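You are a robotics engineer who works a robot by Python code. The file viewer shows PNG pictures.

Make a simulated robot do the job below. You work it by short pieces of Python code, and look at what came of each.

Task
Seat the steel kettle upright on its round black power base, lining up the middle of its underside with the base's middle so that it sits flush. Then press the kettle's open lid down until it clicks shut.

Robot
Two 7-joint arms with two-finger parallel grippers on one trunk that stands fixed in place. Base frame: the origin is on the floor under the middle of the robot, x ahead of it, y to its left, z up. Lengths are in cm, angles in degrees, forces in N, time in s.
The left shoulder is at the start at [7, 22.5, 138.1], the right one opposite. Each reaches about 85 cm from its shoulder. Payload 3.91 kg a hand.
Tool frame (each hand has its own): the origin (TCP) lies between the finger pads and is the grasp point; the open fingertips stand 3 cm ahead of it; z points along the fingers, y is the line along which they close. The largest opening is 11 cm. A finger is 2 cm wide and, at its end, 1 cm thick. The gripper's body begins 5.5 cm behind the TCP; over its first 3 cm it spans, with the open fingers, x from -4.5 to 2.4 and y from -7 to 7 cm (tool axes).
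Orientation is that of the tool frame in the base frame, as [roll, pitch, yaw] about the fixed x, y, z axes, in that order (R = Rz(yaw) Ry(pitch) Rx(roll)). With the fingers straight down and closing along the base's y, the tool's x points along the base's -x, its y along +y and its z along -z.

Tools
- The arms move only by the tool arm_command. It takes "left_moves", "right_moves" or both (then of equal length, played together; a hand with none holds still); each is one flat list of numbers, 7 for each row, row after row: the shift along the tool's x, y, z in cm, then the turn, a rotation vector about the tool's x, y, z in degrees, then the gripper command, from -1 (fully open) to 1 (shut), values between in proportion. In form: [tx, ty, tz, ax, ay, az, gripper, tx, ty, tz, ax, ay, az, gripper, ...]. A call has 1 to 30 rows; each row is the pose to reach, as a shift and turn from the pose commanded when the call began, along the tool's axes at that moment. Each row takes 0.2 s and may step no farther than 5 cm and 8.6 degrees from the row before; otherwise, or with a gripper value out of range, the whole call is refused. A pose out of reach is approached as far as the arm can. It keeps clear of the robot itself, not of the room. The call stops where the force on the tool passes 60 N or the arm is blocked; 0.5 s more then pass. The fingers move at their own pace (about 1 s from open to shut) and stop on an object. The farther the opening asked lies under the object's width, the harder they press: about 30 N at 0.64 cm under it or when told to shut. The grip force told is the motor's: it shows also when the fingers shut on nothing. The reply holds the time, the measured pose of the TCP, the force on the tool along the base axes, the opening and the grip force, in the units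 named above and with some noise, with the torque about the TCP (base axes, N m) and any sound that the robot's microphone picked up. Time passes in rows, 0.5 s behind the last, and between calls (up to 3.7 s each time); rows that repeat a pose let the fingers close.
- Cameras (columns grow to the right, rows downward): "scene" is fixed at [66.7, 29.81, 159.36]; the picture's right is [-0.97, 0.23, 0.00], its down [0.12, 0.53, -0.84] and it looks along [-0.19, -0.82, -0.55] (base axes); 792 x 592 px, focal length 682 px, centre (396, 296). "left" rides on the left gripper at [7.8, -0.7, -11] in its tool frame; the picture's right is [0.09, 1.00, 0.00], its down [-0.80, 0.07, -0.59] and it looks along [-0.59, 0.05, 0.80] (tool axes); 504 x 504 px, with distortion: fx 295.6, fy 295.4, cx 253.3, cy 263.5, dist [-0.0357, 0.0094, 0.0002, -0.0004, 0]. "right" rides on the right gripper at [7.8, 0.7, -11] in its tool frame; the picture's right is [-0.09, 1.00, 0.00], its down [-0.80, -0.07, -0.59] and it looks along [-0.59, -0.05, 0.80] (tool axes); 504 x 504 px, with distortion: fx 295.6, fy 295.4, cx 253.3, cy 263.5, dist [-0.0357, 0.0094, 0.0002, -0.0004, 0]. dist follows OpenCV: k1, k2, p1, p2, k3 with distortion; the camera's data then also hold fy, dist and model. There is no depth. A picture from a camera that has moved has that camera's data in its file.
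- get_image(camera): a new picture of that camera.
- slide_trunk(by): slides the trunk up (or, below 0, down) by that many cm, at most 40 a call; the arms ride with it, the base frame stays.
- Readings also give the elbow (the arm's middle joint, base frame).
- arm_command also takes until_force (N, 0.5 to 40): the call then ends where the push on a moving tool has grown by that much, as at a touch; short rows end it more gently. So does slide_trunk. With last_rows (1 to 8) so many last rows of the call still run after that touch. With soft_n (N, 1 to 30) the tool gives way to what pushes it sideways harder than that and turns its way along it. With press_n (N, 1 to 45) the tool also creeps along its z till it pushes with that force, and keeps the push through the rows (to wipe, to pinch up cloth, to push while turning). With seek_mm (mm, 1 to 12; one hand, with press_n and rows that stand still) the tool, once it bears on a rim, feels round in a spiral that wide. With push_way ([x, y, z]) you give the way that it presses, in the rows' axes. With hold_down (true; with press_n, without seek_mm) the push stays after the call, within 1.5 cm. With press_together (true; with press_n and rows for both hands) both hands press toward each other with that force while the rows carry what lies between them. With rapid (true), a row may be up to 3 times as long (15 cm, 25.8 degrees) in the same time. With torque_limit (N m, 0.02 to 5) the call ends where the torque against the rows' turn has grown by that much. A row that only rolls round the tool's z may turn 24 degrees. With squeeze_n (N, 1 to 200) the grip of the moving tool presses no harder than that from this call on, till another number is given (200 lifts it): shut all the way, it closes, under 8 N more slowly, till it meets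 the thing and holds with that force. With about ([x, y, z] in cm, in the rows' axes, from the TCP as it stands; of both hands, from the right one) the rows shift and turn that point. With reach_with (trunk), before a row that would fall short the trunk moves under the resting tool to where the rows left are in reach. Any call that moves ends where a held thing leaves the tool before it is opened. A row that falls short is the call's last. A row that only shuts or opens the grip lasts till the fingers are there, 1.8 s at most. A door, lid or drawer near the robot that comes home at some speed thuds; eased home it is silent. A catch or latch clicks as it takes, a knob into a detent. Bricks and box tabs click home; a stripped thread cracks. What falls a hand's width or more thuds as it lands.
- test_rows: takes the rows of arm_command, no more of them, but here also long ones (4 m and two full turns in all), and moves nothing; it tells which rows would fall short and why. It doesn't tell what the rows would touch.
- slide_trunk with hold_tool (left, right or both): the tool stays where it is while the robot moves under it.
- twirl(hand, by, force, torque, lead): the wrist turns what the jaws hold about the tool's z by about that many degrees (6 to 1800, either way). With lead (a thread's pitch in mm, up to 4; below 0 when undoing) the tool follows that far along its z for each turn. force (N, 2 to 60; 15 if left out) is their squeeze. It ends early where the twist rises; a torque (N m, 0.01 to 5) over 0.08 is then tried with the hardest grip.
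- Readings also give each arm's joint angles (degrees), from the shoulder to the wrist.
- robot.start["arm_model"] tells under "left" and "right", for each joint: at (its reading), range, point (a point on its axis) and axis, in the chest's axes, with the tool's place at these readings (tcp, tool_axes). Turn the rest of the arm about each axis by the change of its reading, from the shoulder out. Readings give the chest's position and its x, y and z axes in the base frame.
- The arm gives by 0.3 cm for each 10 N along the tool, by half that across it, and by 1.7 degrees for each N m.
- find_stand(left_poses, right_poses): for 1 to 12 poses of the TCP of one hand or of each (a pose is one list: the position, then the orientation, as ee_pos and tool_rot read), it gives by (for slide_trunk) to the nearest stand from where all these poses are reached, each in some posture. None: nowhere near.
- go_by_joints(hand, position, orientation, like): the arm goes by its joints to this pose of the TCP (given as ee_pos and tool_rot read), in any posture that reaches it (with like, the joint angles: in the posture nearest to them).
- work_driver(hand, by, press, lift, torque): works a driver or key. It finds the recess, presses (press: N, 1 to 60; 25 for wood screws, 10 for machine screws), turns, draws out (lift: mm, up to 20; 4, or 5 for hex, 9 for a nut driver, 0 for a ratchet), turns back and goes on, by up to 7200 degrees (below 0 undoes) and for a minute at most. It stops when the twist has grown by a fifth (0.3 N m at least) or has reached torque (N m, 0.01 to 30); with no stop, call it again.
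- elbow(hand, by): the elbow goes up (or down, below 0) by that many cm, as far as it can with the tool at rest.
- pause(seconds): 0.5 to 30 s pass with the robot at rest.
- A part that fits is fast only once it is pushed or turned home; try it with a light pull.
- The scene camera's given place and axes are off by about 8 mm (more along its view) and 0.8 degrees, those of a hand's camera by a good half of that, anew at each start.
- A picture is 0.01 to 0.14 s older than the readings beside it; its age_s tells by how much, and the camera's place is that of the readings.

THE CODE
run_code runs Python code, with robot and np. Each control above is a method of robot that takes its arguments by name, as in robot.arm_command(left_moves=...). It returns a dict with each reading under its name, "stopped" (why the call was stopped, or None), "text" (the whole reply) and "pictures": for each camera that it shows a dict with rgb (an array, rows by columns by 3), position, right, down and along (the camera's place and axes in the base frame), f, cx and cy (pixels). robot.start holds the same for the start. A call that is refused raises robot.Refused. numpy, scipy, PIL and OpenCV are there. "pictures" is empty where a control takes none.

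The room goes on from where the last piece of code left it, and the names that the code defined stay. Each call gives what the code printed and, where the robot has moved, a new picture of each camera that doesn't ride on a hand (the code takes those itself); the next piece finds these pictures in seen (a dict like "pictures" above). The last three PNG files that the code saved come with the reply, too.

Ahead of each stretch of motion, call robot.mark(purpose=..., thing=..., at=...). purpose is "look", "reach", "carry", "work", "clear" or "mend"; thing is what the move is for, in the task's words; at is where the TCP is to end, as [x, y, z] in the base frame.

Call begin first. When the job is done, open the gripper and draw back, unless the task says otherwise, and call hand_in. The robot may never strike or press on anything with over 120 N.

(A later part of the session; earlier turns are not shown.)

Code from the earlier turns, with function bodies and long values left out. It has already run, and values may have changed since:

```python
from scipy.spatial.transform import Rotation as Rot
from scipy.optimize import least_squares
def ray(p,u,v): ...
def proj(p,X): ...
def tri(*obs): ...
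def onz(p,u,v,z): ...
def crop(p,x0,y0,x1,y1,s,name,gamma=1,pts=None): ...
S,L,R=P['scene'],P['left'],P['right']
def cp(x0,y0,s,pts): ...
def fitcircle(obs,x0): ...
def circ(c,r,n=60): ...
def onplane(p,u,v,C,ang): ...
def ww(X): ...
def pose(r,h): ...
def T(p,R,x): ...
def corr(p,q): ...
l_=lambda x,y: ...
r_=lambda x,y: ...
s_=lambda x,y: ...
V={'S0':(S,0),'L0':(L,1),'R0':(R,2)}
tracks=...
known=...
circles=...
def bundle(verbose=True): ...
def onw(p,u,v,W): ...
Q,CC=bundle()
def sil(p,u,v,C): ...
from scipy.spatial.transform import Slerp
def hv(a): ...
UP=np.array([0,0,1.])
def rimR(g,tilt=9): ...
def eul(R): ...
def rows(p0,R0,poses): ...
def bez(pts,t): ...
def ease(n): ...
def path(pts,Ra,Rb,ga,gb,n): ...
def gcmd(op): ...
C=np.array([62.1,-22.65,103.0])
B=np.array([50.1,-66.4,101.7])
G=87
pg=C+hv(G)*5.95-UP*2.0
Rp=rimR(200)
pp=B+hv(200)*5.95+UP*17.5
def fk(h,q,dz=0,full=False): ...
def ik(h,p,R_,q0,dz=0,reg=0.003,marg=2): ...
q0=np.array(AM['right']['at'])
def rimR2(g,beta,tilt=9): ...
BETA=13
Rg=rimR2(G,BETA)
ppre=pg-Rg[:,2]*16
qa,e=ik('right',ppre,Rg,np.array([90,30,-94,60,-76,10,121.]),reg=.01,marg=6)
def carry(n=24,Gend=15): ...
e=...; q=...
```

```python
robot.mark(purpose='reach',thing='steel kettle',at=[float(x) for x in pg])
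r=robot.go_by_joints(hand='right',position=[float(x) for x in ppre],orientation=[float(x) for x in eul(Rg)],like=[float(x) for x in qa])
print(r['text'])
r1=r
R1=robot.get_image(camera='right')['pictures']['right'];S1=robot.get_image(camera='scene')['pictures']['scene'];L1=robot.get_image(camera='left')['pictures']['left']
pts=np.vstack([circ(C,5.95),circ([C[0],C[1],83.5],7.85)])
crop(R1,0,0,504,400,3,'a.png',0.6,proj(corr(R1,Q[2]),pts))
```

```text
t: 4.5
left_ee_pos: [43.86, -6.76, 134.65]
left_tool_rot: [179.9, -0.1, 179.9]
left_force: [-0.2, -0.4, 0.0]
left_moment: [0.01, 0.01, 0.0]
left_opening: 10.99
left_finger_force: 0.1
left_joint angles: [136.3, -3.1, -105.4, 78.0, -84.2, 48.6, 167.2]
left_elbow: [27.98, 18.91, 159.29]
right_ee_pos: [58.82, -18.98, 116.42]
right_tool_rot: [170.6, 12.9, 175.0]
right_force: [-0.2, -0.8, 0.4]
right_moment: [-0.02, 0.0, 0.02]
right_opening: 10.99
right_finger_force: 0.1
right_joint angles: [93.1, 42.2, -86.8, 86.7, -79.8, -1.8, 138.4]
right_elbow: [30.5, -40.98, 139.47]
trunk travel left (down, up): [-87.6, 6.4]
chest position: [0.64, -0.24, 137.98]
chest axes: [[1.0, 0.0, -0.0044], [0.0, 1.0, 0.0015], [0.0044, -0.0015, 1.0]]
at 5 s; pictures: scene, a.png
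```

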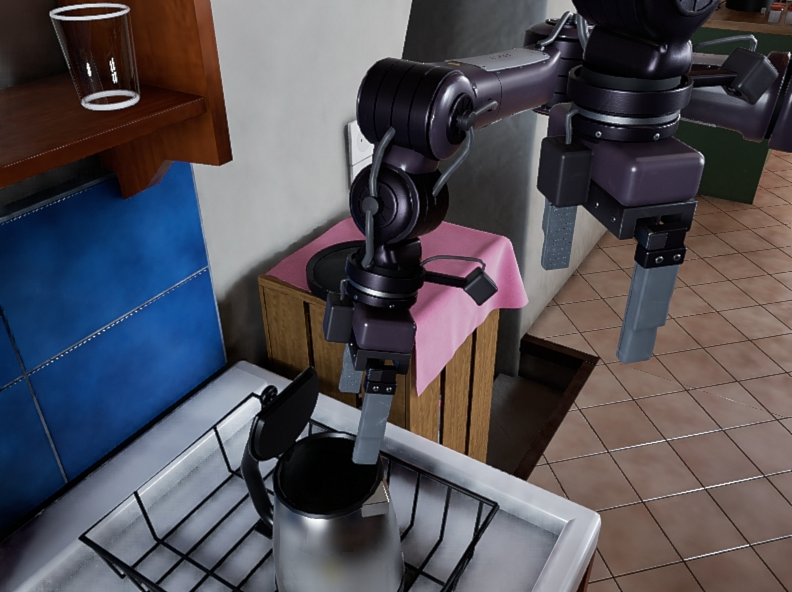

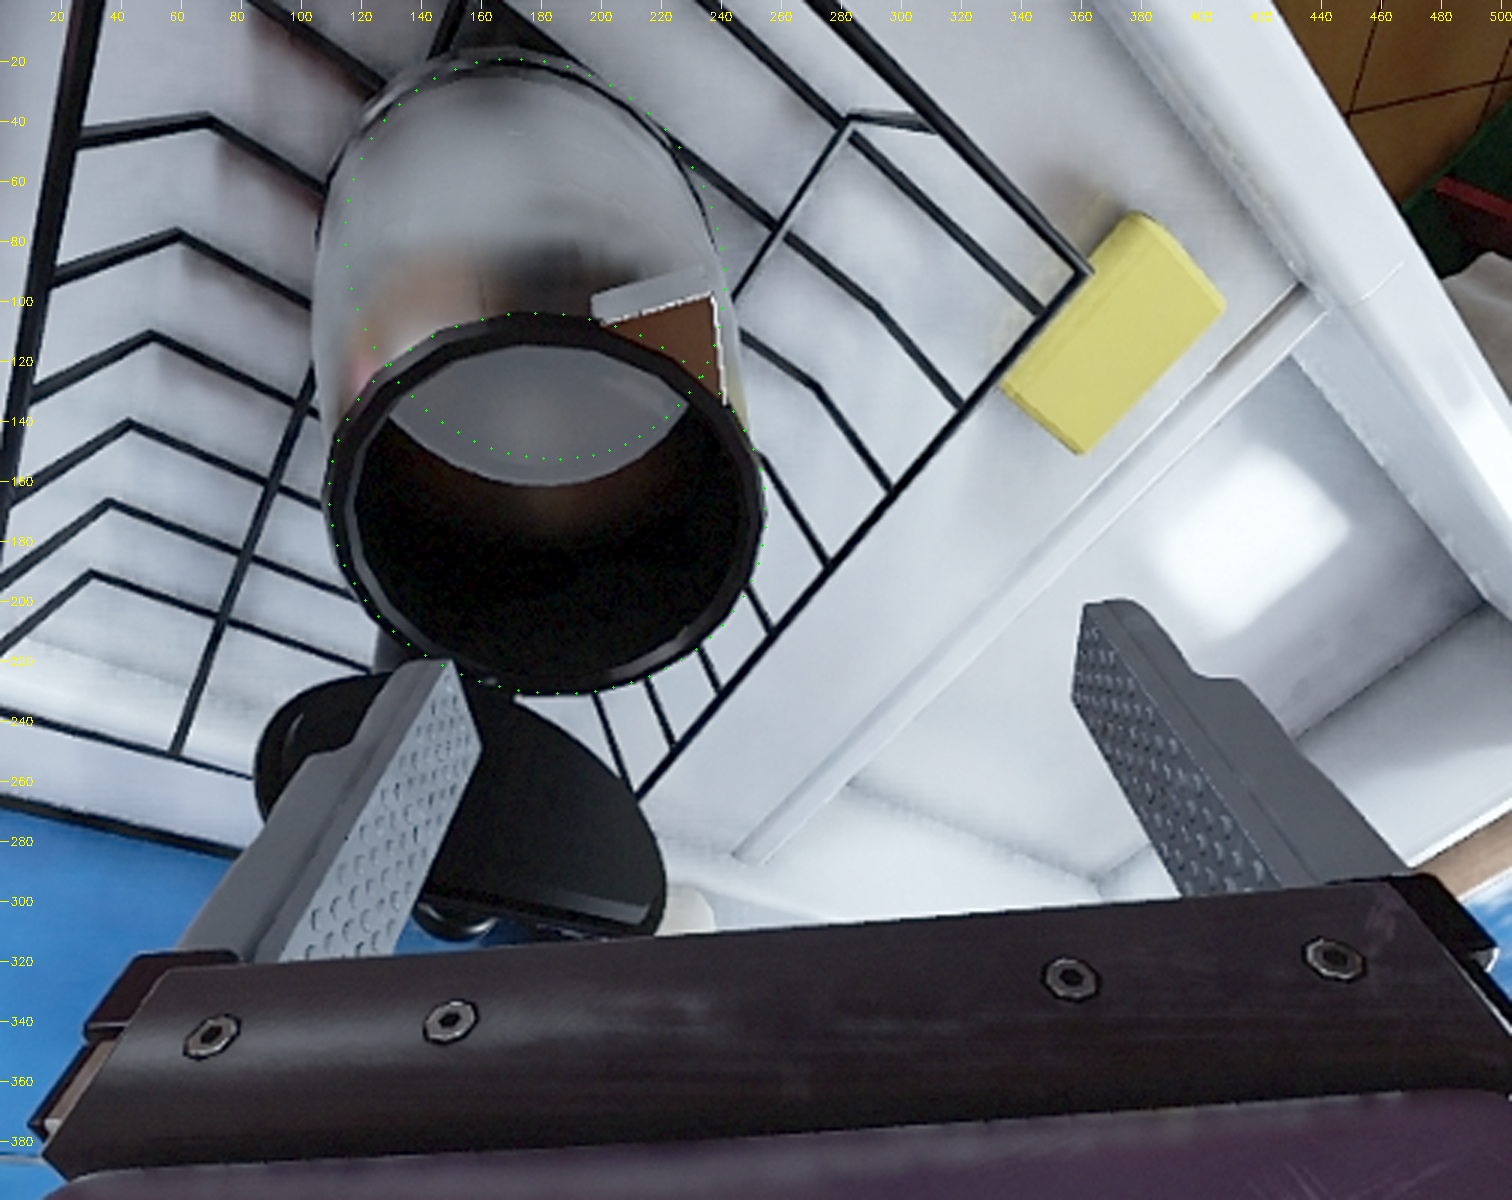

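```python
crop(R1,95,5,275,245,5,'a.png',0.45)
crop(R1,75,205,245,325,7,'b.png',0.4)
crop(S1,320,330,420,480,7,'c.png',0.7)
```

```text
at 5 s; pictures: a.png, b.png, c.png
```

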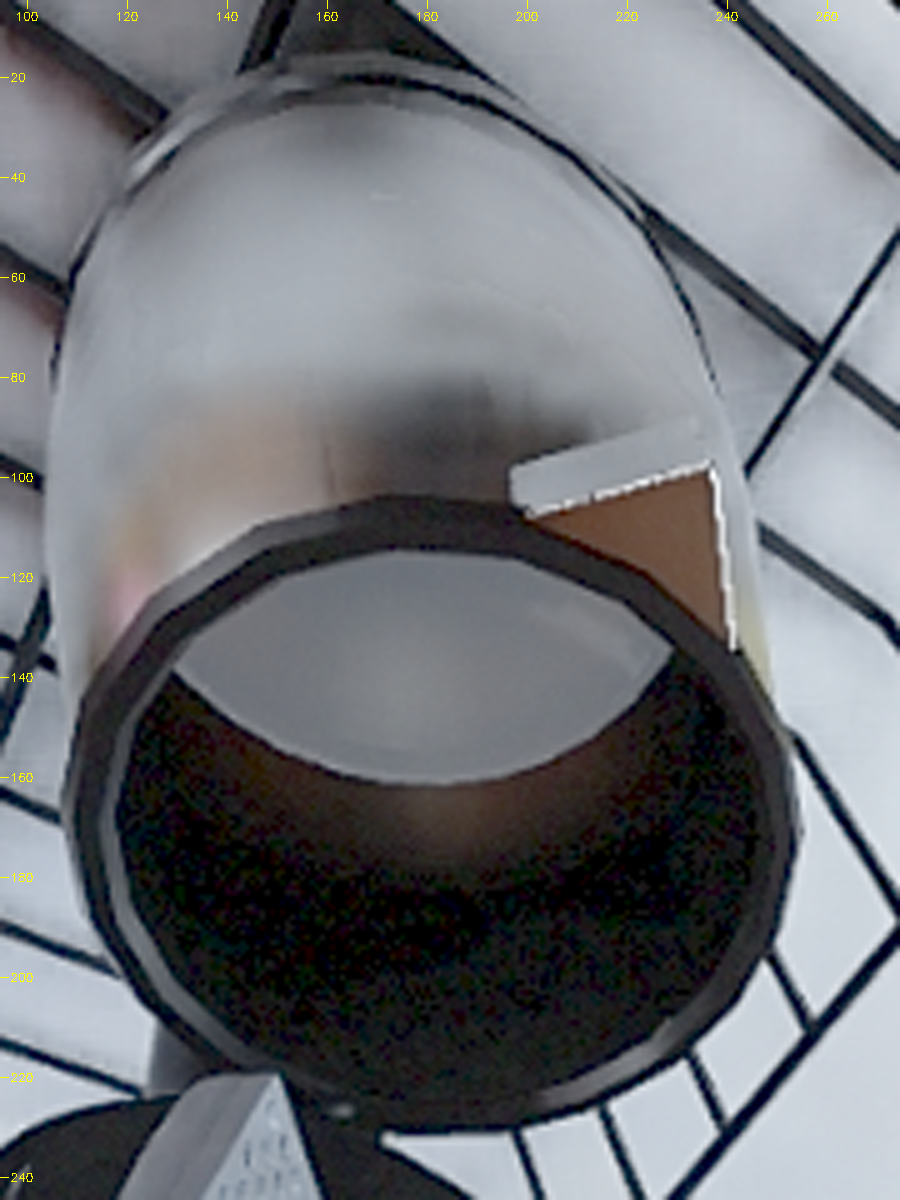

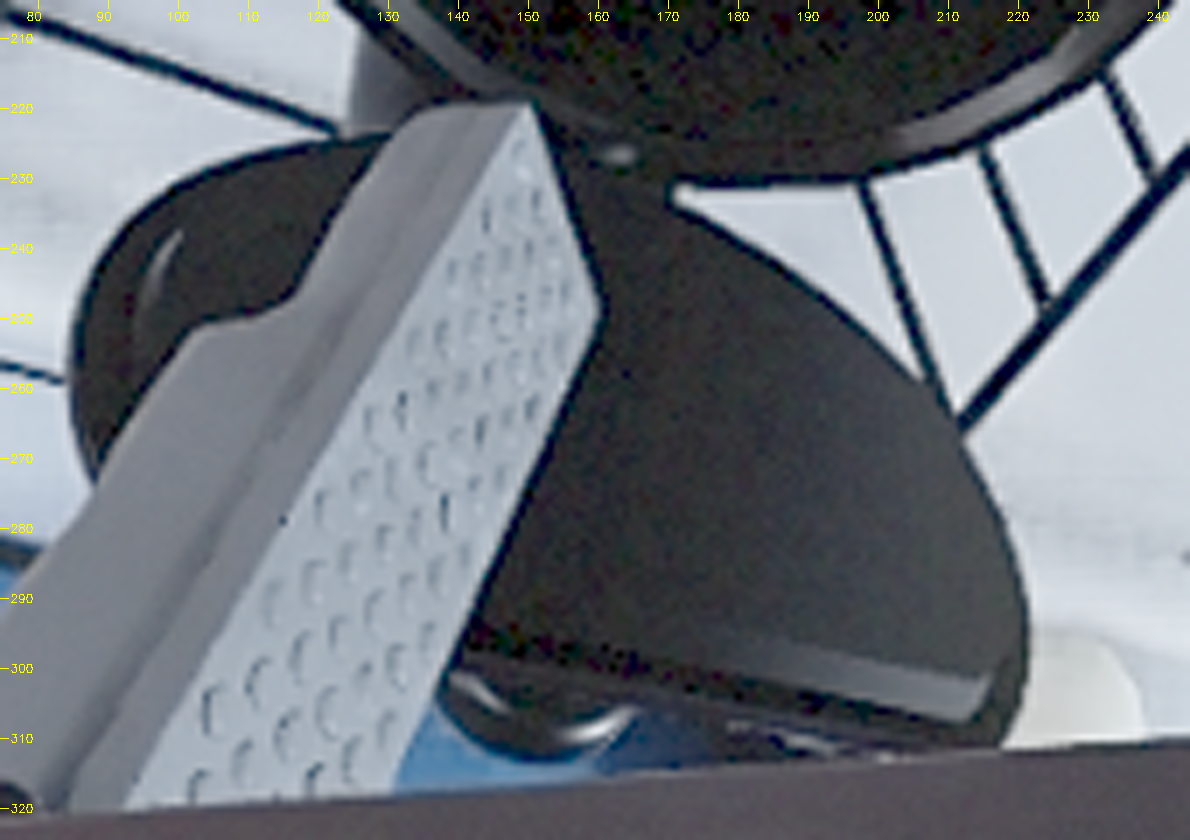

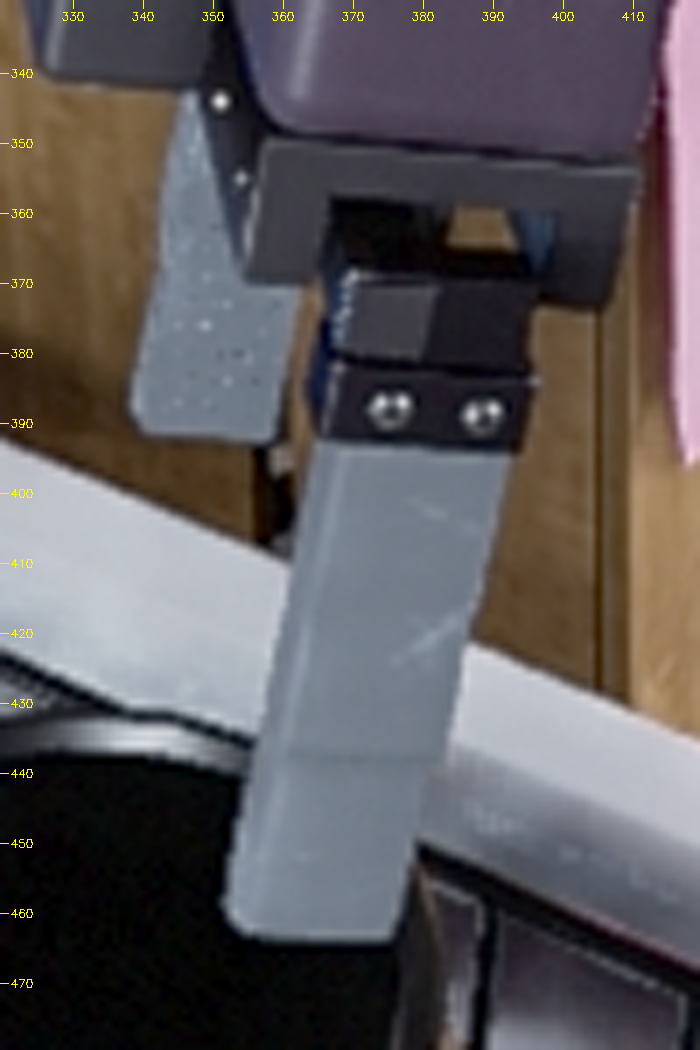

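```python
V['R1']=(R1,2);V['S1']=(S1,0)
r1_=lambda x,y:('R1',*cp(0,0,3,[(x,y)])[0])
p1,Rr1=pose(r1,'right')
tracks[2].append(r1_(176,755));tracks[4].append(r1_(1086,272));tracks[5].append(r1_(221,620));tracks[10].append(r1_(92,573));tracks[11].append(r1_(109,502));tracks[12].append(r1_(130,423))
tracks[13].append(('R1',*cp(95,5,5,[(711,468)])[0]))
known+= [('S1',T(p1,Rr1,[0,-5.5,2.9]),*cp(320,330,7,[(209,440)])[0],1),('S1',T(p1,Rr1,[0,6.4,2.9]),*cp(320,330,7,[(317,942)])[0],1.5)]
rp1=cp(95,5,5,[(385,495),(255,525),(150,598),(80,708),(72,820),(85,895),(130,990),(420,1133),(530,1128),(650,1080),(735,1005),(785,890),(798,810),(775,715),(650,575),(510,503)])
circles[0][0].append(('R1',rp1))
Q,CC=bundle()
Sc,R1c=corr(S,Q[0]),corr(R1,Q[2]);C=CC[0,:3]
def pol(X,C=C): d=X-C;return np.array([np.hypot(d[0],d[1]),np.degrees(np.arctan2(d[1],d[0])),X[2]])
for u,v in cp(95,5,5,[(400,548),(520,555),(625,600),(275,578),(180,645),(120,755),(760,830),(711,468)]): print(pol(onz(R1c,u,v,C[2])))
print('lid corner',tri((Sc,*cp(220,350,5,[(222,355)])[0]),(R1c,*cp(75,205,7,[(990,683)])[0])))
for z in [83.5,84,85]:
    print(z,[pol(onz(R1c,u,v,z))[:2].round(1).tolist() for u,v in cp(95,5,5,[(130,165),(240,72),(360,52),(490,85),(610,175),(690,290)])])
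```

```text
[[ 0.42  0.49  0.55  0.62 -0.39  0.45]
 [-0.09 -0.27 -0.53 -0.18 -0.12  0.22]
 [-0.   -0.13 -0.22 -0.22  0.29  0.28]]
[[ 41.88 -23.3   91.64]
 [ 70.11 -51.28  91.89]
 [ 75.72 -45.64  91.71]
 [ 91.22 -30.13  91.83]
 [ 62.99  -2.15  91.68]
 [ 74.25 -44.23  83.59]
 [ 51.98 -22.09  83.62]
 [ 47.94 -26.47  82.94]
 [ 51.09 -29.54  83.12]
 [ 83.99 -34.3   83.62]
 [ 70.16 -48.51  83.33]
 [ 66.96 -45.36  83.29]
 [ 63.8  -42.19  83.23]
 [ 56.8  -17.32 103.07]]
[[ 62.12 -22.79 103.1    5.96]
 [ 50.17 -66.47 102.6    9.27]
 [ 50.09 -66.35 100.61   9.3 ]
 [ 50.16 -66.35 101.94   8.28]]
rms 0.571939900510173 1.7870053577386265
[  5.27 170.39 103.1 ]
[  5.35 152.05 103.1 ]
[  5.38 134.26 103.1 ]
[   5.27 -169.51  103.1 ]
[   5.27 -150.11  103.1 ]
[   5.27 -127.2   103.1 ]
[  5.29  83.48 103.1 ]
[  7.63 134.24 103.1 ]
lid corner (array([ 68.03, -22.43, 112.07]), [0.01, 0.01])
83.5 [[8.4, -147.2], [8.3, -169.2], [8.1, 172.4], [7.9, 152.4], [7.7, 129.7], [7.7, 107.2]]
84 [[8.4, -148.0], [8.4, -169.7], [8.2, 172.3], [8.0, 152.7], [7.7, 130.4], [7.7, 108.2]]
85 [[8.4, -149.7], [8.5, -170.7], [8.3, 172.0], [8.1, 153.2], [7.8, 131.8], [7.7, 110.3]]
at 5 s; pictures: none, as the robot has not moved
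```

```python
cmd=[ppre.copy(),Rg.copy()]
def brief(r):
    print('t',r['t'],'stopped',r['stopped'])
    print('\n'.join(l for l in r['text'].split('\n') if not l.startswith(('left_','chest axes','t:'))))
def go(poses,**kw):
    r=robot.arm_command(right_moves=rows(cmd[0],cmd[1],poses),**kw)
    if r['stopped']: cmd[:]=pose(r,'right')
    else: cmd[:]=[poses[-1][0].copy(),poses[-1][1].copy()]
    brief(r);print('cmd',cmd[0],eul(cmd[1]));return r
def pic(c): return robot.get_image(camera=c)['pictures'][c]
G=88
Rg=rimR2(G,BETA,8.5);pg=C+hv(G)*5.9-UP*2.3
robot.mark(purpose='reach',thing='steel kettle',at=[float(x) for x in pg])
pm=pg-Rg[:,2]*6.5
r=go(path([cmd[0],pm],cmd[1],Rg,-1,gcmd(4),7))
r=go([(pm+(pg-pm)*s,Rg,gcmd(4)) for s in np.arange(1,14)/13],until_force=6)
R2=pic('right');crop(R2,0,0,504,400,2,'a.png',0.6)
```

```text
t 6.4 stopped None
right_ee_pos: [60.61, -17.75, 107.04]
right_tool_rot: [171.2, 12.9, 175.9]
right_force: [-0.3, -0.4, 0.3]
right_moment: [0.02, 0.0, 0.03]
right_opening: 3.97
right_finger_force: 0.1
right_joint angles: [87.8, 37.1, -96.3, 79.4, -66.7, -3.6, 134.8]
right_elbow: [32.26, -38.95, 136.81]
right joints allow a turn about the tool's z of: [40.0, -330.0]
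trunk travel left (down, up): [-87.6, 6.4]
chest position: [0.67, -0.24, 137.99]
cmd [ 60.84 -17.78 107.06] [171.28  12.85 176.05]
t 9.5 stopped None
right_ee_pos: [62.39, -16.96, 100.84]
right_tool_rot: [171.2, 12.9, 175.9]
right_force: [0.9, 0.4, -0.6]
right_moment: [0.04, 0.0, -0.02]
right_opening: 3.97
right_finger_force: 0.0
right_joint angles: [82.3, 31.6, -99.7, 69.9, -59.2, -3.7, 130.9]
right_elbow: [33.47, -36.6, 134.02]
right joints allow a turn about the tool's z of: [50.0, -330.0]
trunk travel left (down, up): [-87.6, 6.4]
chest position: [0.68, -0.21, 138.01]
cmd [ 62.33 -16.89 100.8 ] [171.28  12.85 176.05]
at 9 s; pictures: scene, a.png
```

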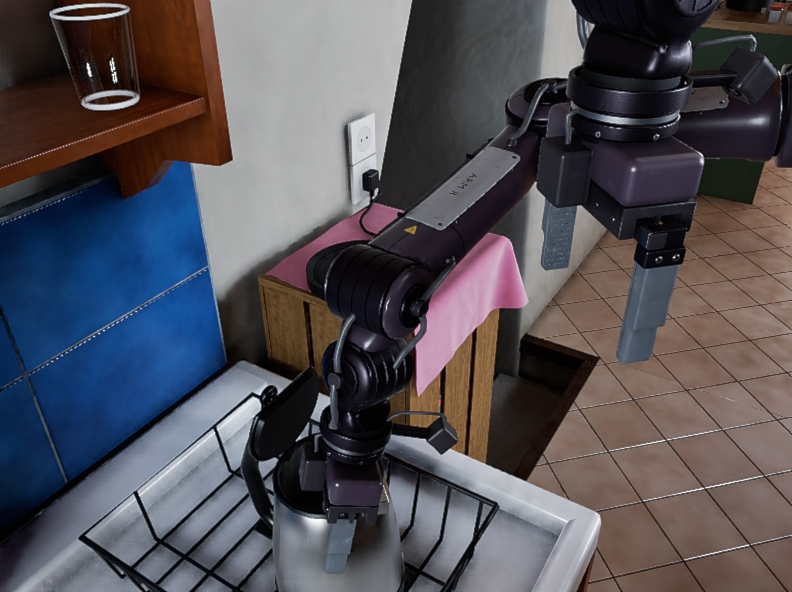

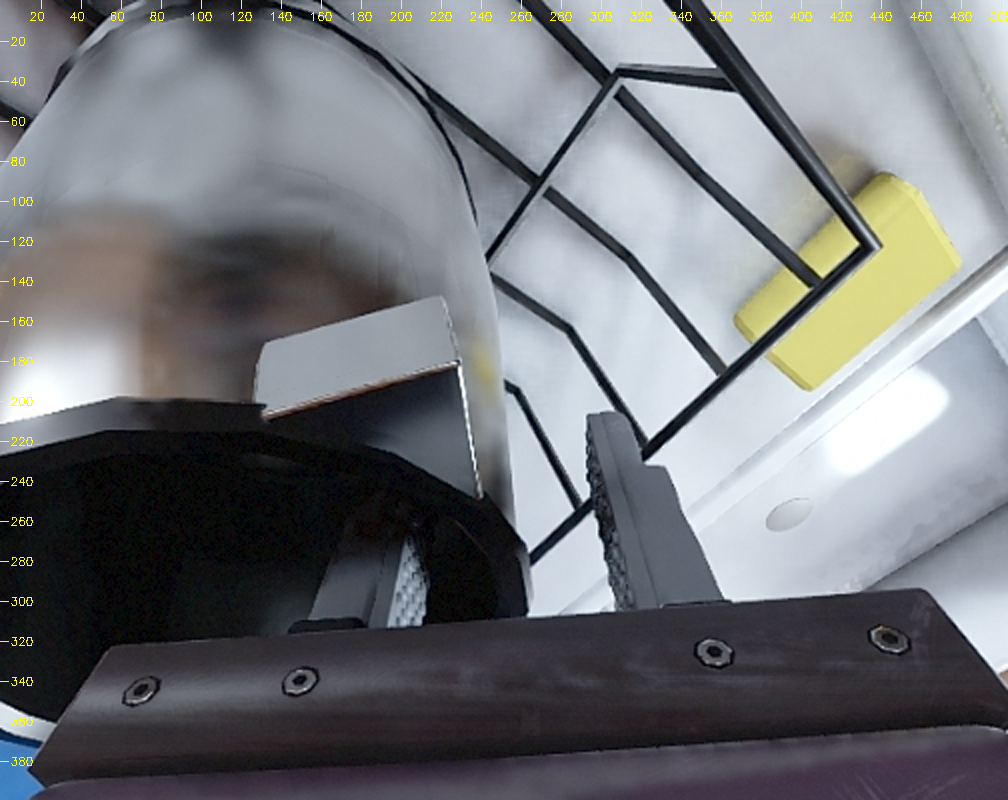

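```python
r=go([(pg,Rg,gcmd(2.5)),(pg,Rg,gcmd(1.4)),(pg,Rg,1)])
R3=pic('right');crop(R3,0,0,504,400,2,'a.png',0.6)
L3=pic('left');crop(L3,70,130,230,320,5,'b.png',0.6)
```

```text
t 11.0 stopped None
right_ee_pos: [62.11, -17.16, 100.75]
right_tool_rot: [171.8, 12.5, 175.9]
right_force: [-4.3, -4.7, 2.4]
right_mean force: [-0.89, -1.3, 0.49]
right_moment: [-0.25, 0.02, -0.07]
right_opening: 0.48
right_finger_force: 30.3
right_joint angles: [82.4, 31.3, -99.9, 69.4, -59.9, -3.7, 131.1]
right_elbow: [33.25, -36.48, 134.26]
right joints allow a turn about the tool's z of: [50.0, -330.0]
trunk travel left (down, up): [-87.6, 6.4]
chest position: [0.55, -0.23, 138.07]
cmd [ 62.33 -16.89 100.8 ] [171.28  12.85 176.05]
at 11 s; pictures: scene, a.png, b.png
```

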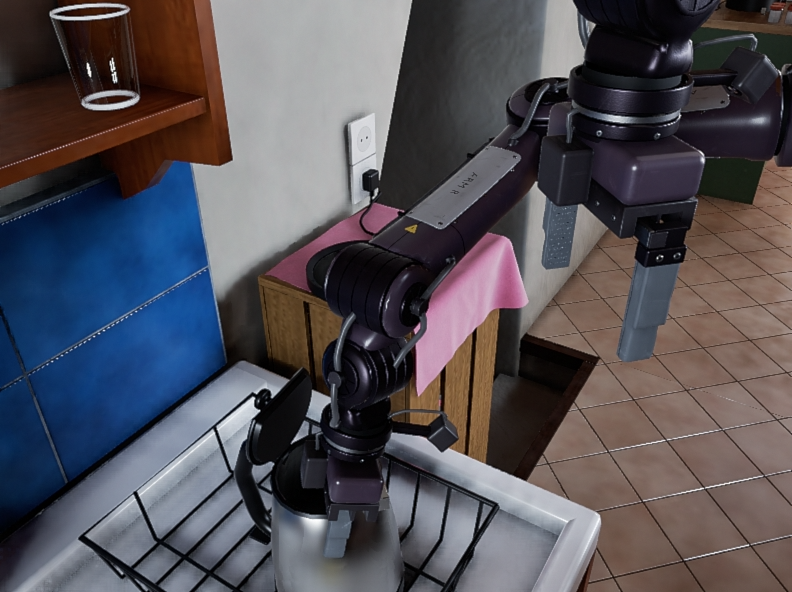

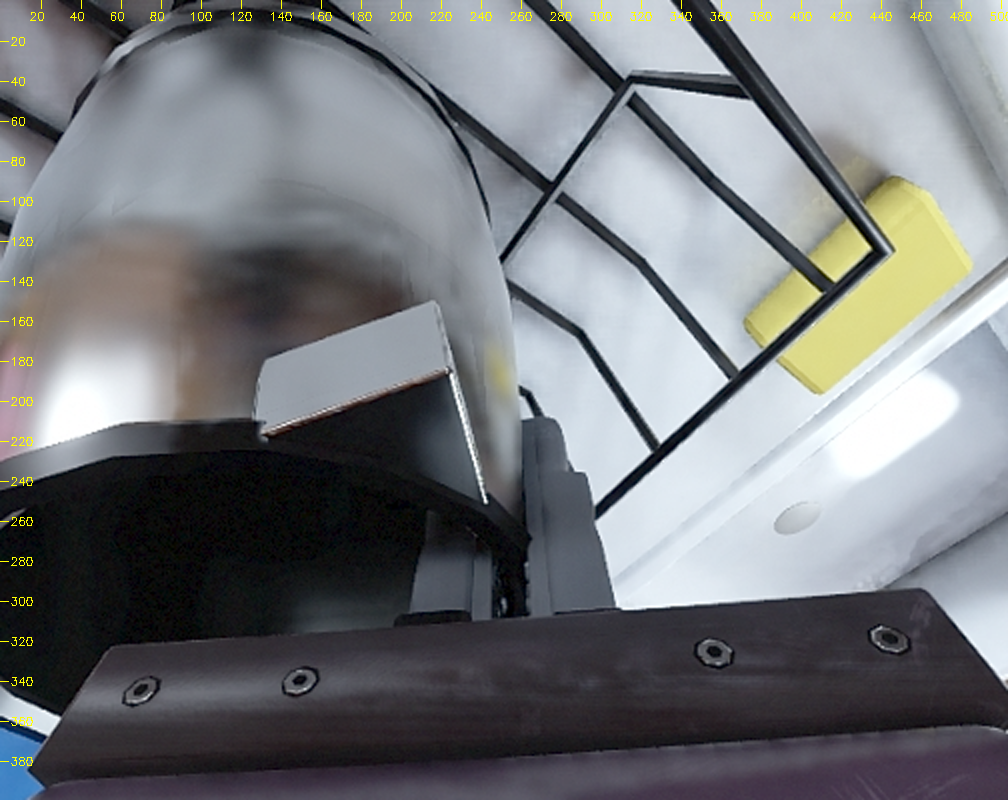

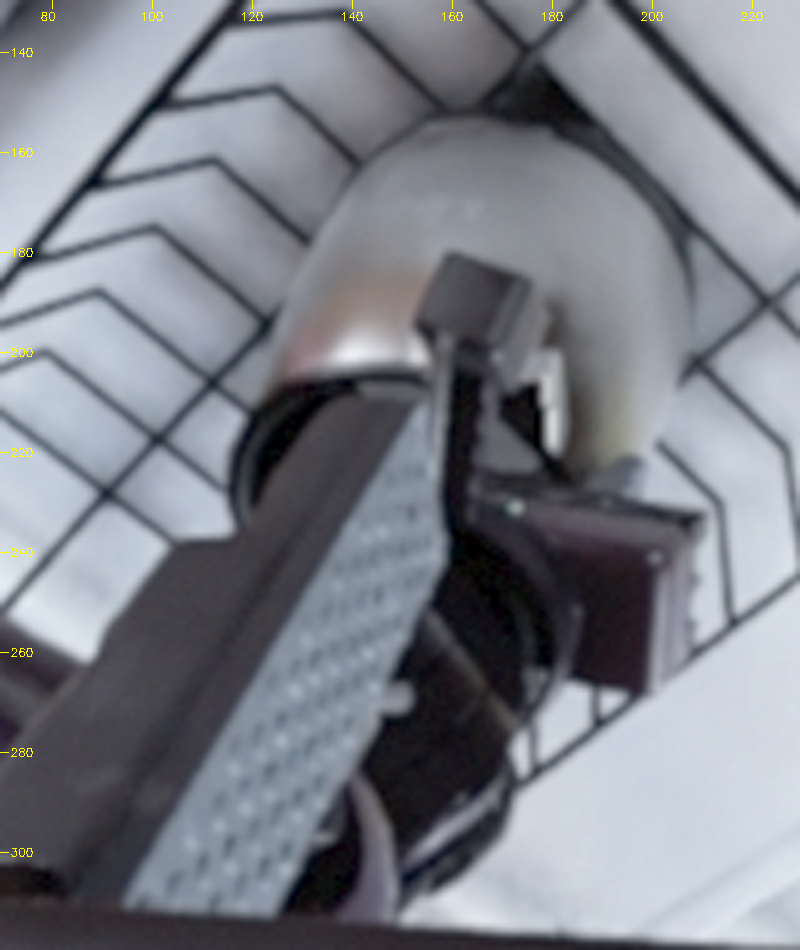

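```python
robot.mark(purpose='carry',thing='steel kettle',at=[55.9,-64.9,119.2])
pl_=pg+np.array([-0.5,-1.0,15])
r=go(path([pg,pg+UP*8,pl_],Rg,Rg,1,1,11));r4=r
R4=pic('right');crop(R4,0,0,504,400,2,'a.png',0.6)
L4=pic('left');crop(L4,30,130,230,330,5,'b.png',0.6)
S4=pic('scene');crop(S4,200,230,440,592,4,'c.png',0.6)
```

```text
t 13.8 stopped None
right_ee_pos: [61.99, -17.97, 115.82]
right_tool_rot: [171.1, 12.8, 175.9]
right_force: [-1.0, -0.1, -13.5]
right_moment: [0.78, 0.02, -0.01]
right_opening: 0.48
right_finger_force: 30.0
right_joint angles: [99.8, 36.0, -98.7, 78.8, -73.1, 4.8, 137.1]
right_elbow: [32.06, -38.51, 142.29]
right joints allow a turn about the tool's z of: [40.0, -330.0]
trunk travel left (down, up): [-87.6, 6.4]
chest position: [0.76, -0.26, 138.02]
cmd [ 61.83 -17.89 115.8 ] [171.28  12.85 176.05]
at 14 s; pictures: scene, a.png, b.png, c.png
```

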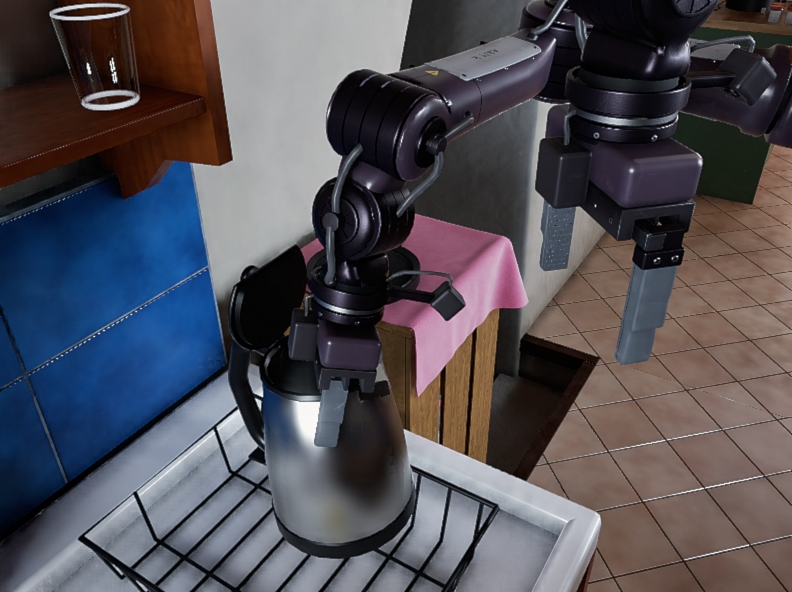

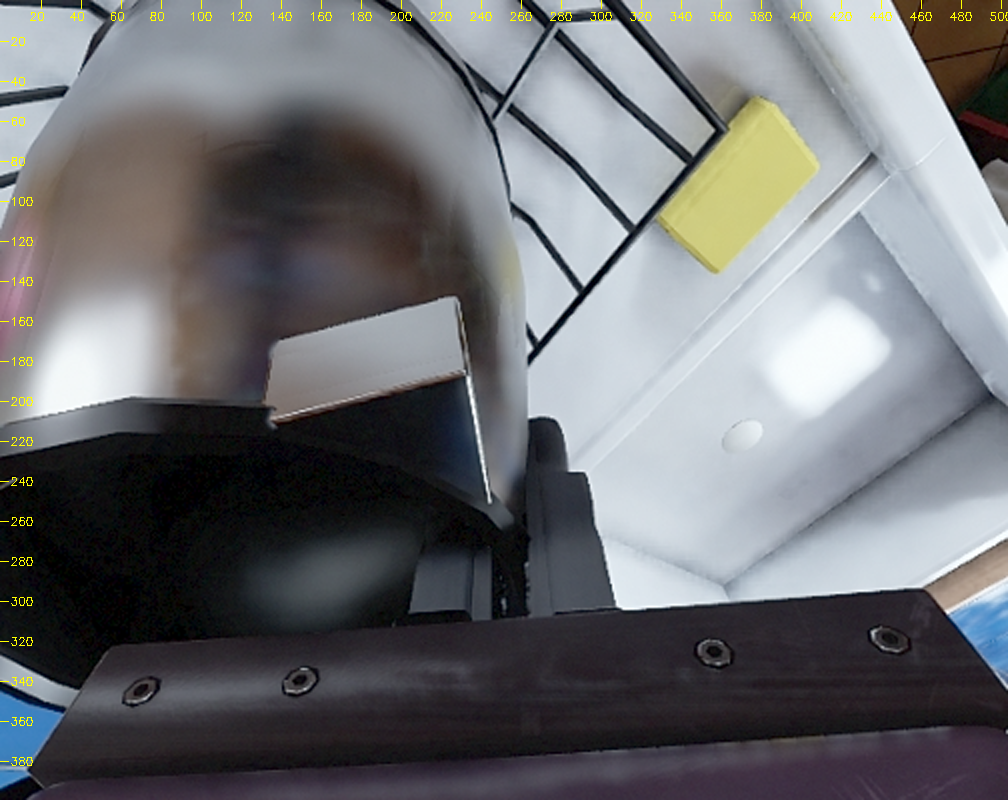

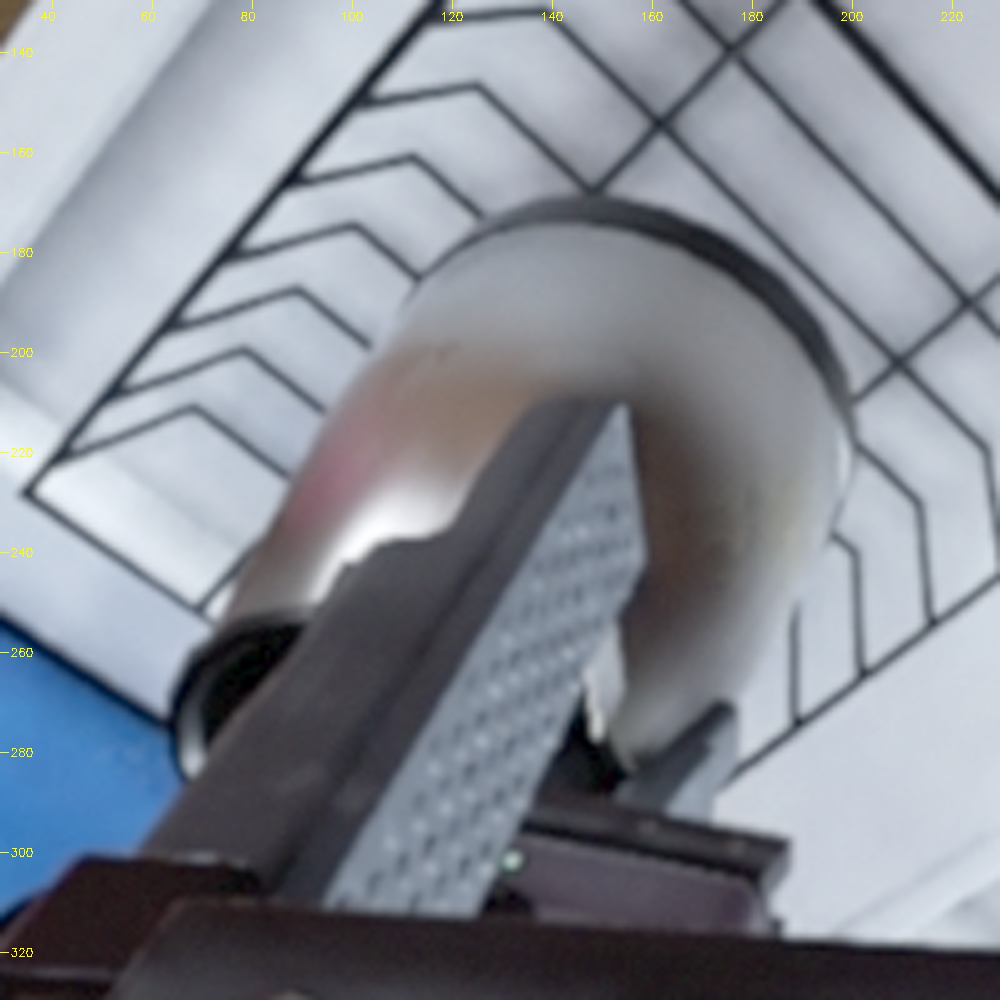

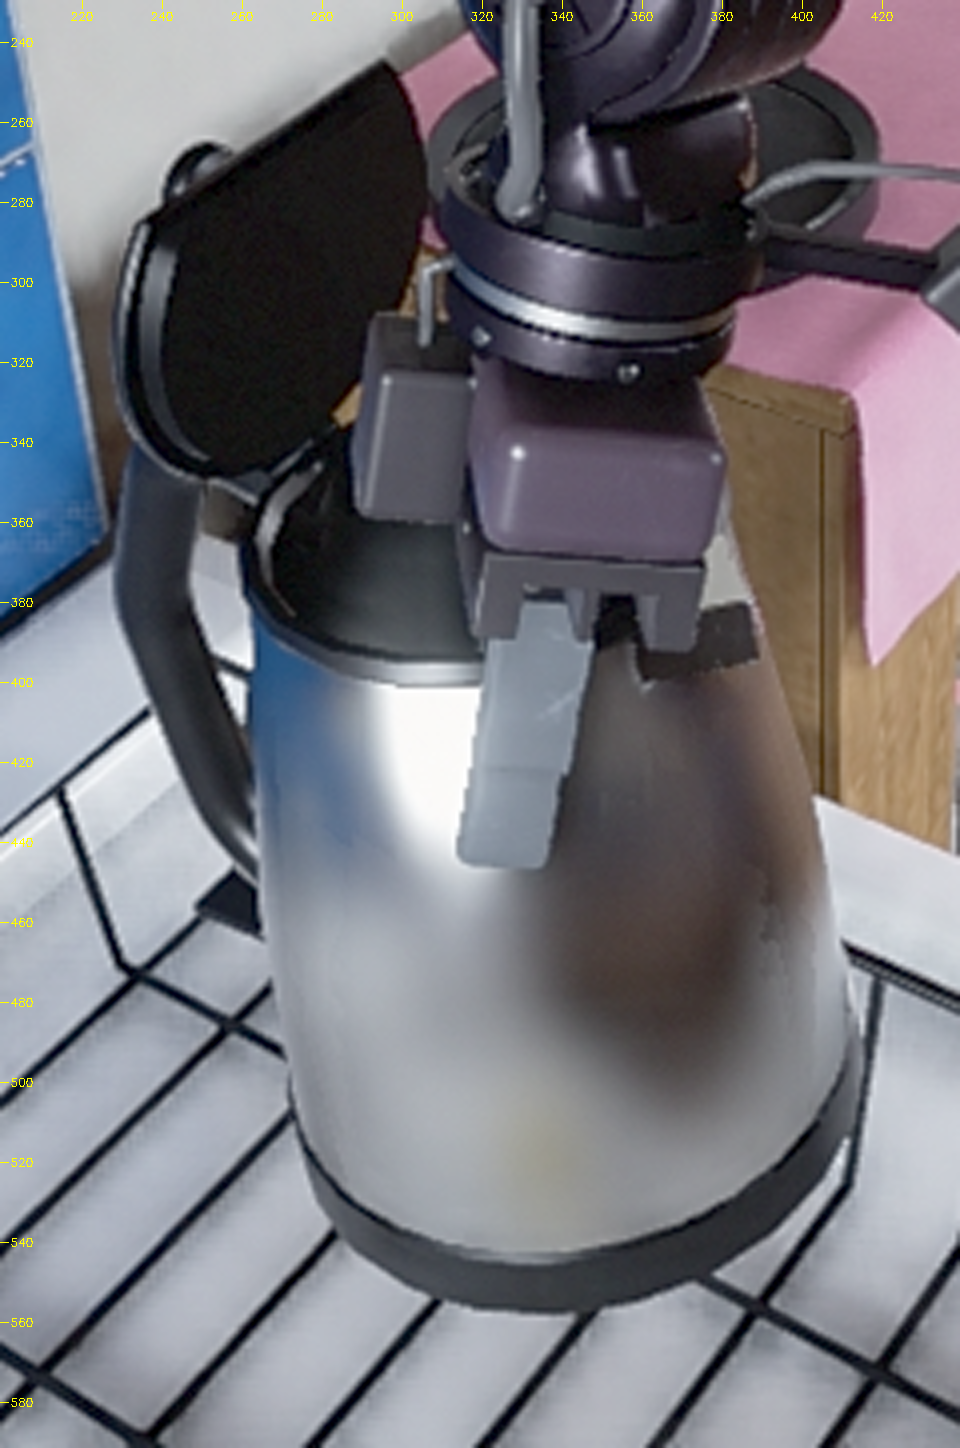

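```python
def kframe(q):
    Rk=Rot.from_rotvec(np.radians([q[3],q[4],0])).as_matrix();return np.array(q[:3]),Rk
def kcirc(o,Rk,z,r,n=720):
    t=np.linspace(0,2*np.pi,n,endpoint=False);return o+np.c_[r*np.cos(t),r*np.sin(t),z+0*t]@Rk.T
def cdist(cam,X,pts):
    U=proj(cam,X);out=[]
    for u,v in pts:
        i=np.argmin(((U-[u,v])**2).sum(1));t=U[(i+1)%len(U)]-U[i-1];t/=np.linalg.norm(t);d=np.array([u,v])-U[i];out.append(d[0]*t[1]-d[1]*t[0])
    return out
S4c,L4c,R4c=corr(S4,Q[0]),corr(L4,Q[1]),corr(R4,Q[2])
obs4=[(S4c,'bot',cp(200,230,4,[(305,1190),(340,1248),(400,1286),(470,1307),(540,1313),(620,1304),(720,1268),(800,1205),(845,1140)])),
(S4c,'band',cp(200,230,4,[(300,1130),(340,1192),(400,1234),(470,1257),(540,1262),(620,1253),(720,1215),(800,1148),(838,1090)])),
(S4c,'rim',cp(200,230,4,[(241,545),(250,600)])),
(L4c,'bot',cp(30,130,5,[(480,222),(540,199),(620,196),(700,216),(770,262),(825,330),(848,385)])),
(L4c,'band',cp(30,130,5,[(500,232),(570,222),(650,232),(720,266),(780,322),(820,380)])),
(L4c,'rim',cp(30,130,5,[(172,700),(190,655),(230,620),(280,607),(176,760)])),
(R4c,'rim',cp(0,0,2,[(10,422),(70,409),(130,397),(200,400),(260,405),(10,660),(45,680)])),
(R4c,'band',cp(0,0,2,[(380,3),(430,42),(470,88),(497,140),(108,25)]))]
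sp4=[(R4c,cp(0,0,2,[(467,373)])[0])]
def fitk(obs,q0,shape=None,spout=None):
    def res(x):
        o,Rk=kframe(x);H,rb_,hb=x[5:8] if shape is None else shape
        d={'bot':(0,rb_),'band':(hb,rb_-.1),'rim':(H,5.96)}
        out=[]
        for cam,k,pts in obs: out+=[e*(0.4 if (k=='rim' and np.linalg.norm(cam['position']-o)<35) else 1) for e in cdist(cam,kcirc(o,Rk,*d[k]),pts)]
        for cam,pt in spout or []: out+=[.4*e for e in cdist(cam,kcirc(o,Rk,H,7.63),[pt])]
        return out
    r=least_squares(res,q0,loss='soft_l1',diff_step=None);print(r.x,'rms',np.std(r.fun));return r.x
k4=fitk(obs4,[61,-23,98.5,0,0,19.6,7.9,1.5],spout=sp4)
o,Rk=kframe(k4);print('axis',Rk[:,2],'top',o+Rk[:,2]*k4[5])
X=np.vstack([kcirc(o,Rk,0,k4[6],90),kcirc(o,Rk,k4[7],k4[6]-.1,90),kcirc(o,Rk,k4[5],5.96,90)])
crop(S4,200,230,440,592,3,'c.png',0.6,proj(S4c,X));crop(R4,0,0,504,400,2,'a.png',0.6,proj(R4c,X))
R4b=pic('right');print(np.abs(R4b['rgb'].astype(float)-R4['rgb']).mean());crop(R4b,0,0,504,400,2,'b.png',0.6,proj(R4c,X))
```

```text
[ 60.64 -22.66  98.54   3.04   3.71  18.69   7.96   1.86] rms 0.7561349764560352
axis [ 0.06 -0.05  1.  ] top [ 61.85 -23.65 117.16]
0.7952386201394138
at 14 s; pictures: c.png, a.png, b.png
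```

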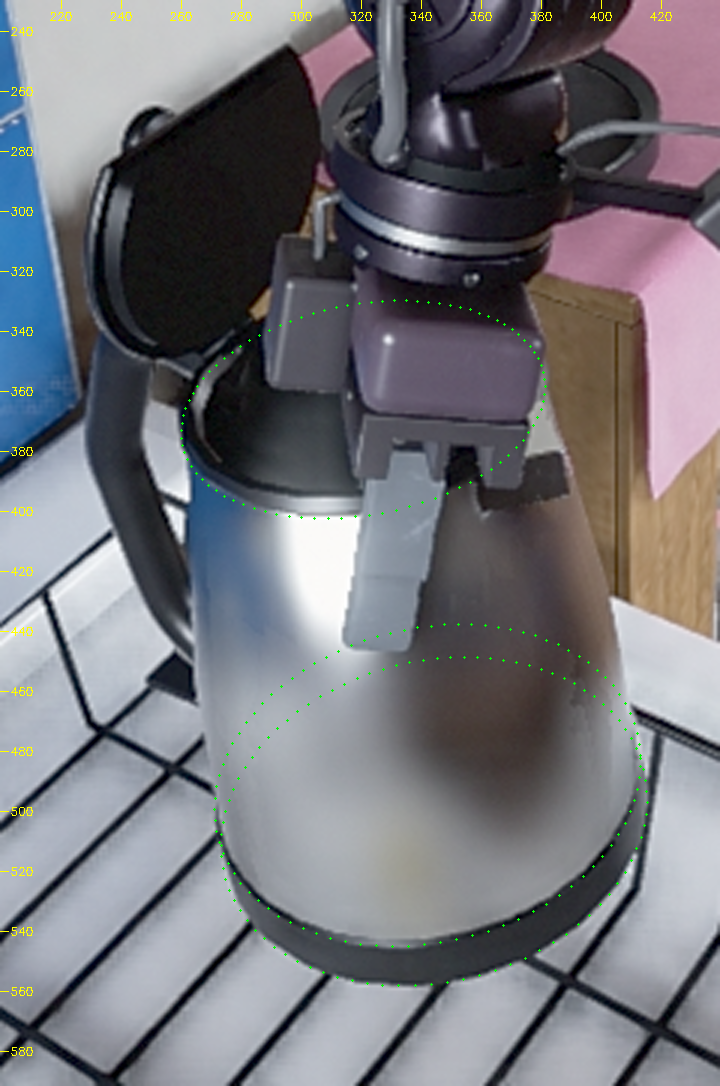

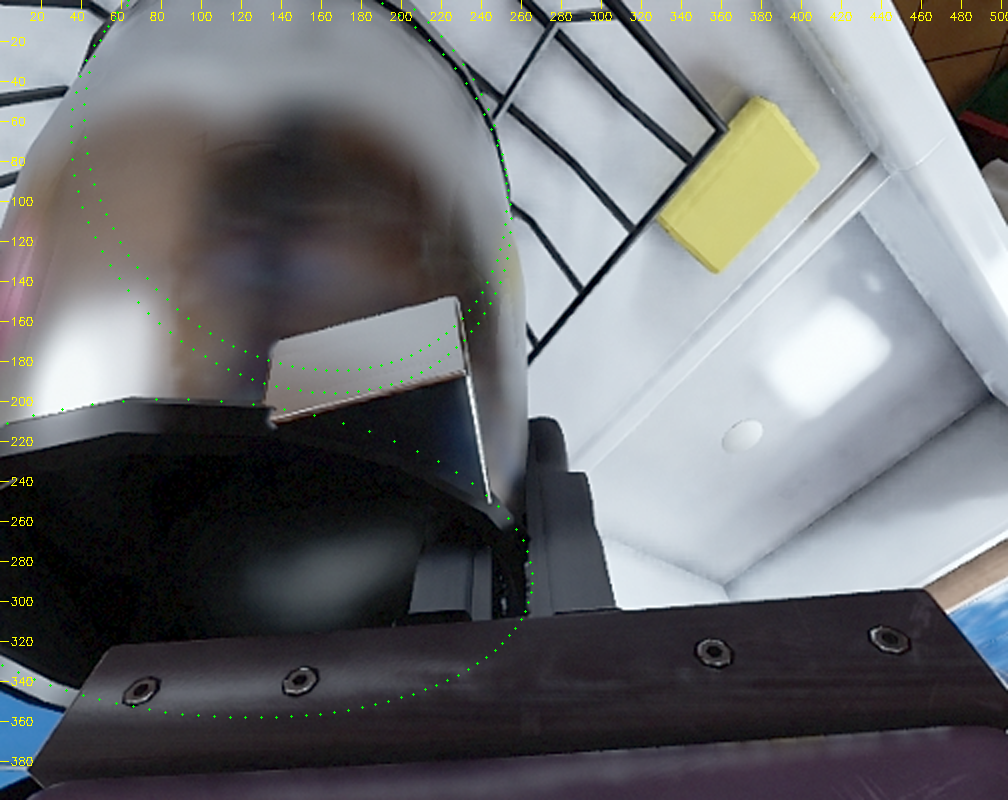

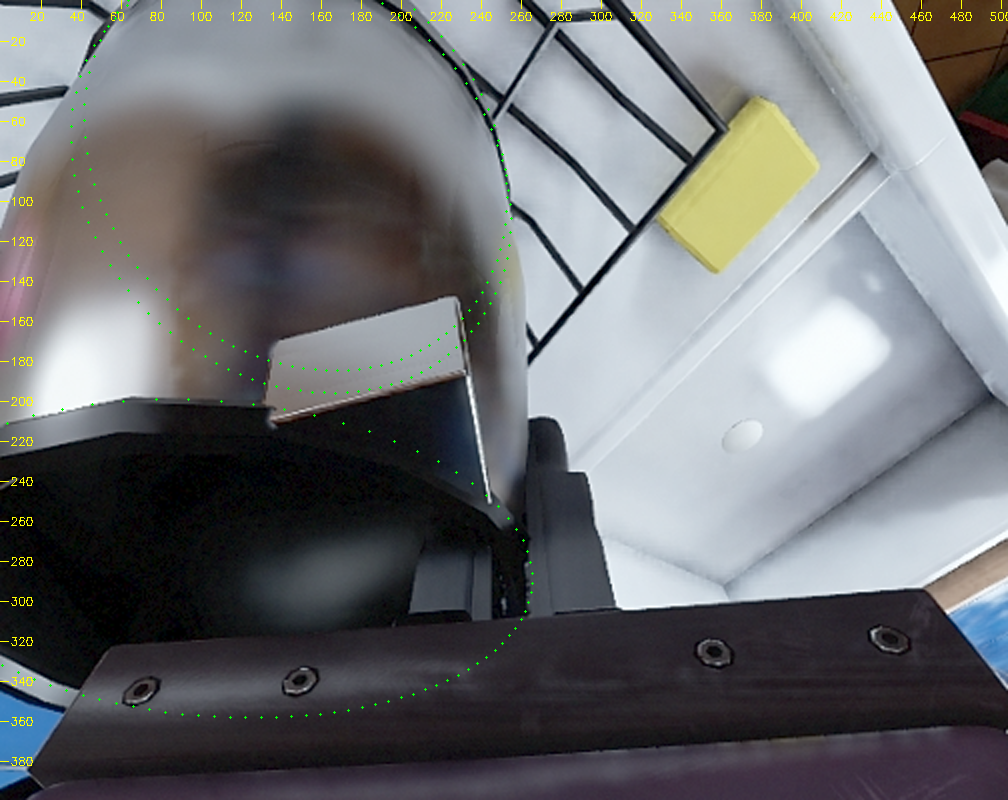

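```python
print('cam check',proj(R4c,[[62.99,-2.15,91.68]]),cp(0,0,2,[(722,128)]))
p4,Rr4=pose(r4,'right')
o,Rk=kframe(k4)
o_t=Rr4.T@(o-p4);ax_t=Rr4.T@Rk[:,2];print(o_t,ax_t)
B=np.array([50.15,-66.4,101.9])
Rlev=Rk.T@Rr4
def Rz(a): return Rot.from_euler('z',a,degrees=True).as_matrix()
YAW=-72
Rend=Rz(YAW)@Rlev
o0=cmd[0]+cmd[1]@o_t
sl=Slerp([0,1],Rot.from_matrix([cmd[1],Rlev]))
car=[]
for s in ease(28):
    c=bez([o0,o0+[-1,-4,9],[55,-37,109],[B[0],B[1]+9,108],[B[0],B[1],105.0]],s)
    s=min(s,1)
    Rt=Rz(YAW*s*s*(3-2*s))@sl(min(1,s*1.5)).as_matrix()
    car.append((c-Rt@o_t,Rt,1))
print(robot.test_rows(right_moves=rows(cmd[0],cmd[1],car+[(car[-1][0]-UP*3.3,Rend,1)]))['text'])
q=np.array(r4['right_joint angles'])
for p_,R_,_ in car[1::2]:
    q,e=ik('right',p_,R_,q,reg=.01);print(p_,'bottom',ww(p_+R_@o_t),q.round(0),round(e,2))
```

```text
cam check [[359.27  65.35]] [(360.5, 63.5)]
[ 4.82 -7.29 15.69] [-0.29  0.1  -0.95]
every row is in reach
[ 61.67 -18.35 116.79] bottom [59.  26.3 99.5] [100.  36. -99.  78. -74.   5. 136.] 0.0
[ 61.38 -19.29 118.3 ] bottom [ 59.5  25.4 101. ] [102.  38. -98.  79. -75.   6. 137.] 0.0
[ 60.98 -20.87 120.02] bottom [ 60.3  23.9 102.8] [104.  40. -98.  80. -78.   6. 138.] 0.0
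[ 60.48 -23.29 121.68] bottom [ 61.4  21.7 104.5] [106.  43. -97.  82. -80.   5. 142.] 0.0
[ 59.9  -26.69 123.07] bottom [ 63.   18.6 105.9] [108.  46. -99.  83. -82.   4. 146.] 0.0
[ 59.24 -31.1  124.05] bottom [ 65.   14.7 106.9] [ 114.   49. -105.   84.  -82.    5.  152.] 0.01
[ 58.53 -36.39 124.6 ] bottom [ 67.5  10.3 107.5] [ 119.   53. -111.   83.  -82.    5.  157.] 0.01
[ 57.79 -42.23 124.73] bottom [ 70.2   5.5 107.6] [ 123.   55. -118.   79.  -82.    5.  160.] 0.0
[ 57.08 -48.15 124.52] bottom [ 73.1   0.9 107.5] [ 125.   57. -122.   73.  -82.    4.  161.] 0.0
[ 56.44 -53.69 124.09] bottom [ 75.9  -3.3 107. ] [ 124.   57. -124.   65.  -82.    4.  159.] 0.0
[ 55.96 -58.27 123.52] bottom [ 78.4  -6.7 106.5] [ 122.   57. -126.   56.  -80.    6.  157.] 0.01
[ 55.68 -61.63 122.91] bottom [ 80.3  -9.1 105.9] [ 120.   55. -128.   48.  -79.    8.  153.] 0.01
[ 55.57 -63.79 122.39] bottom [ 81.7 -10.7 105.3] [ 117.   53. -129.   41.  -77.   11.  150.] 0.01
[ 55.55 -64.9  122.06] bottom [ 82.4 -11.5 105. ] [ 115.   52. -130.   37.  -76.   13.  149.] 0.01
at 14 s; pictures: scene
```

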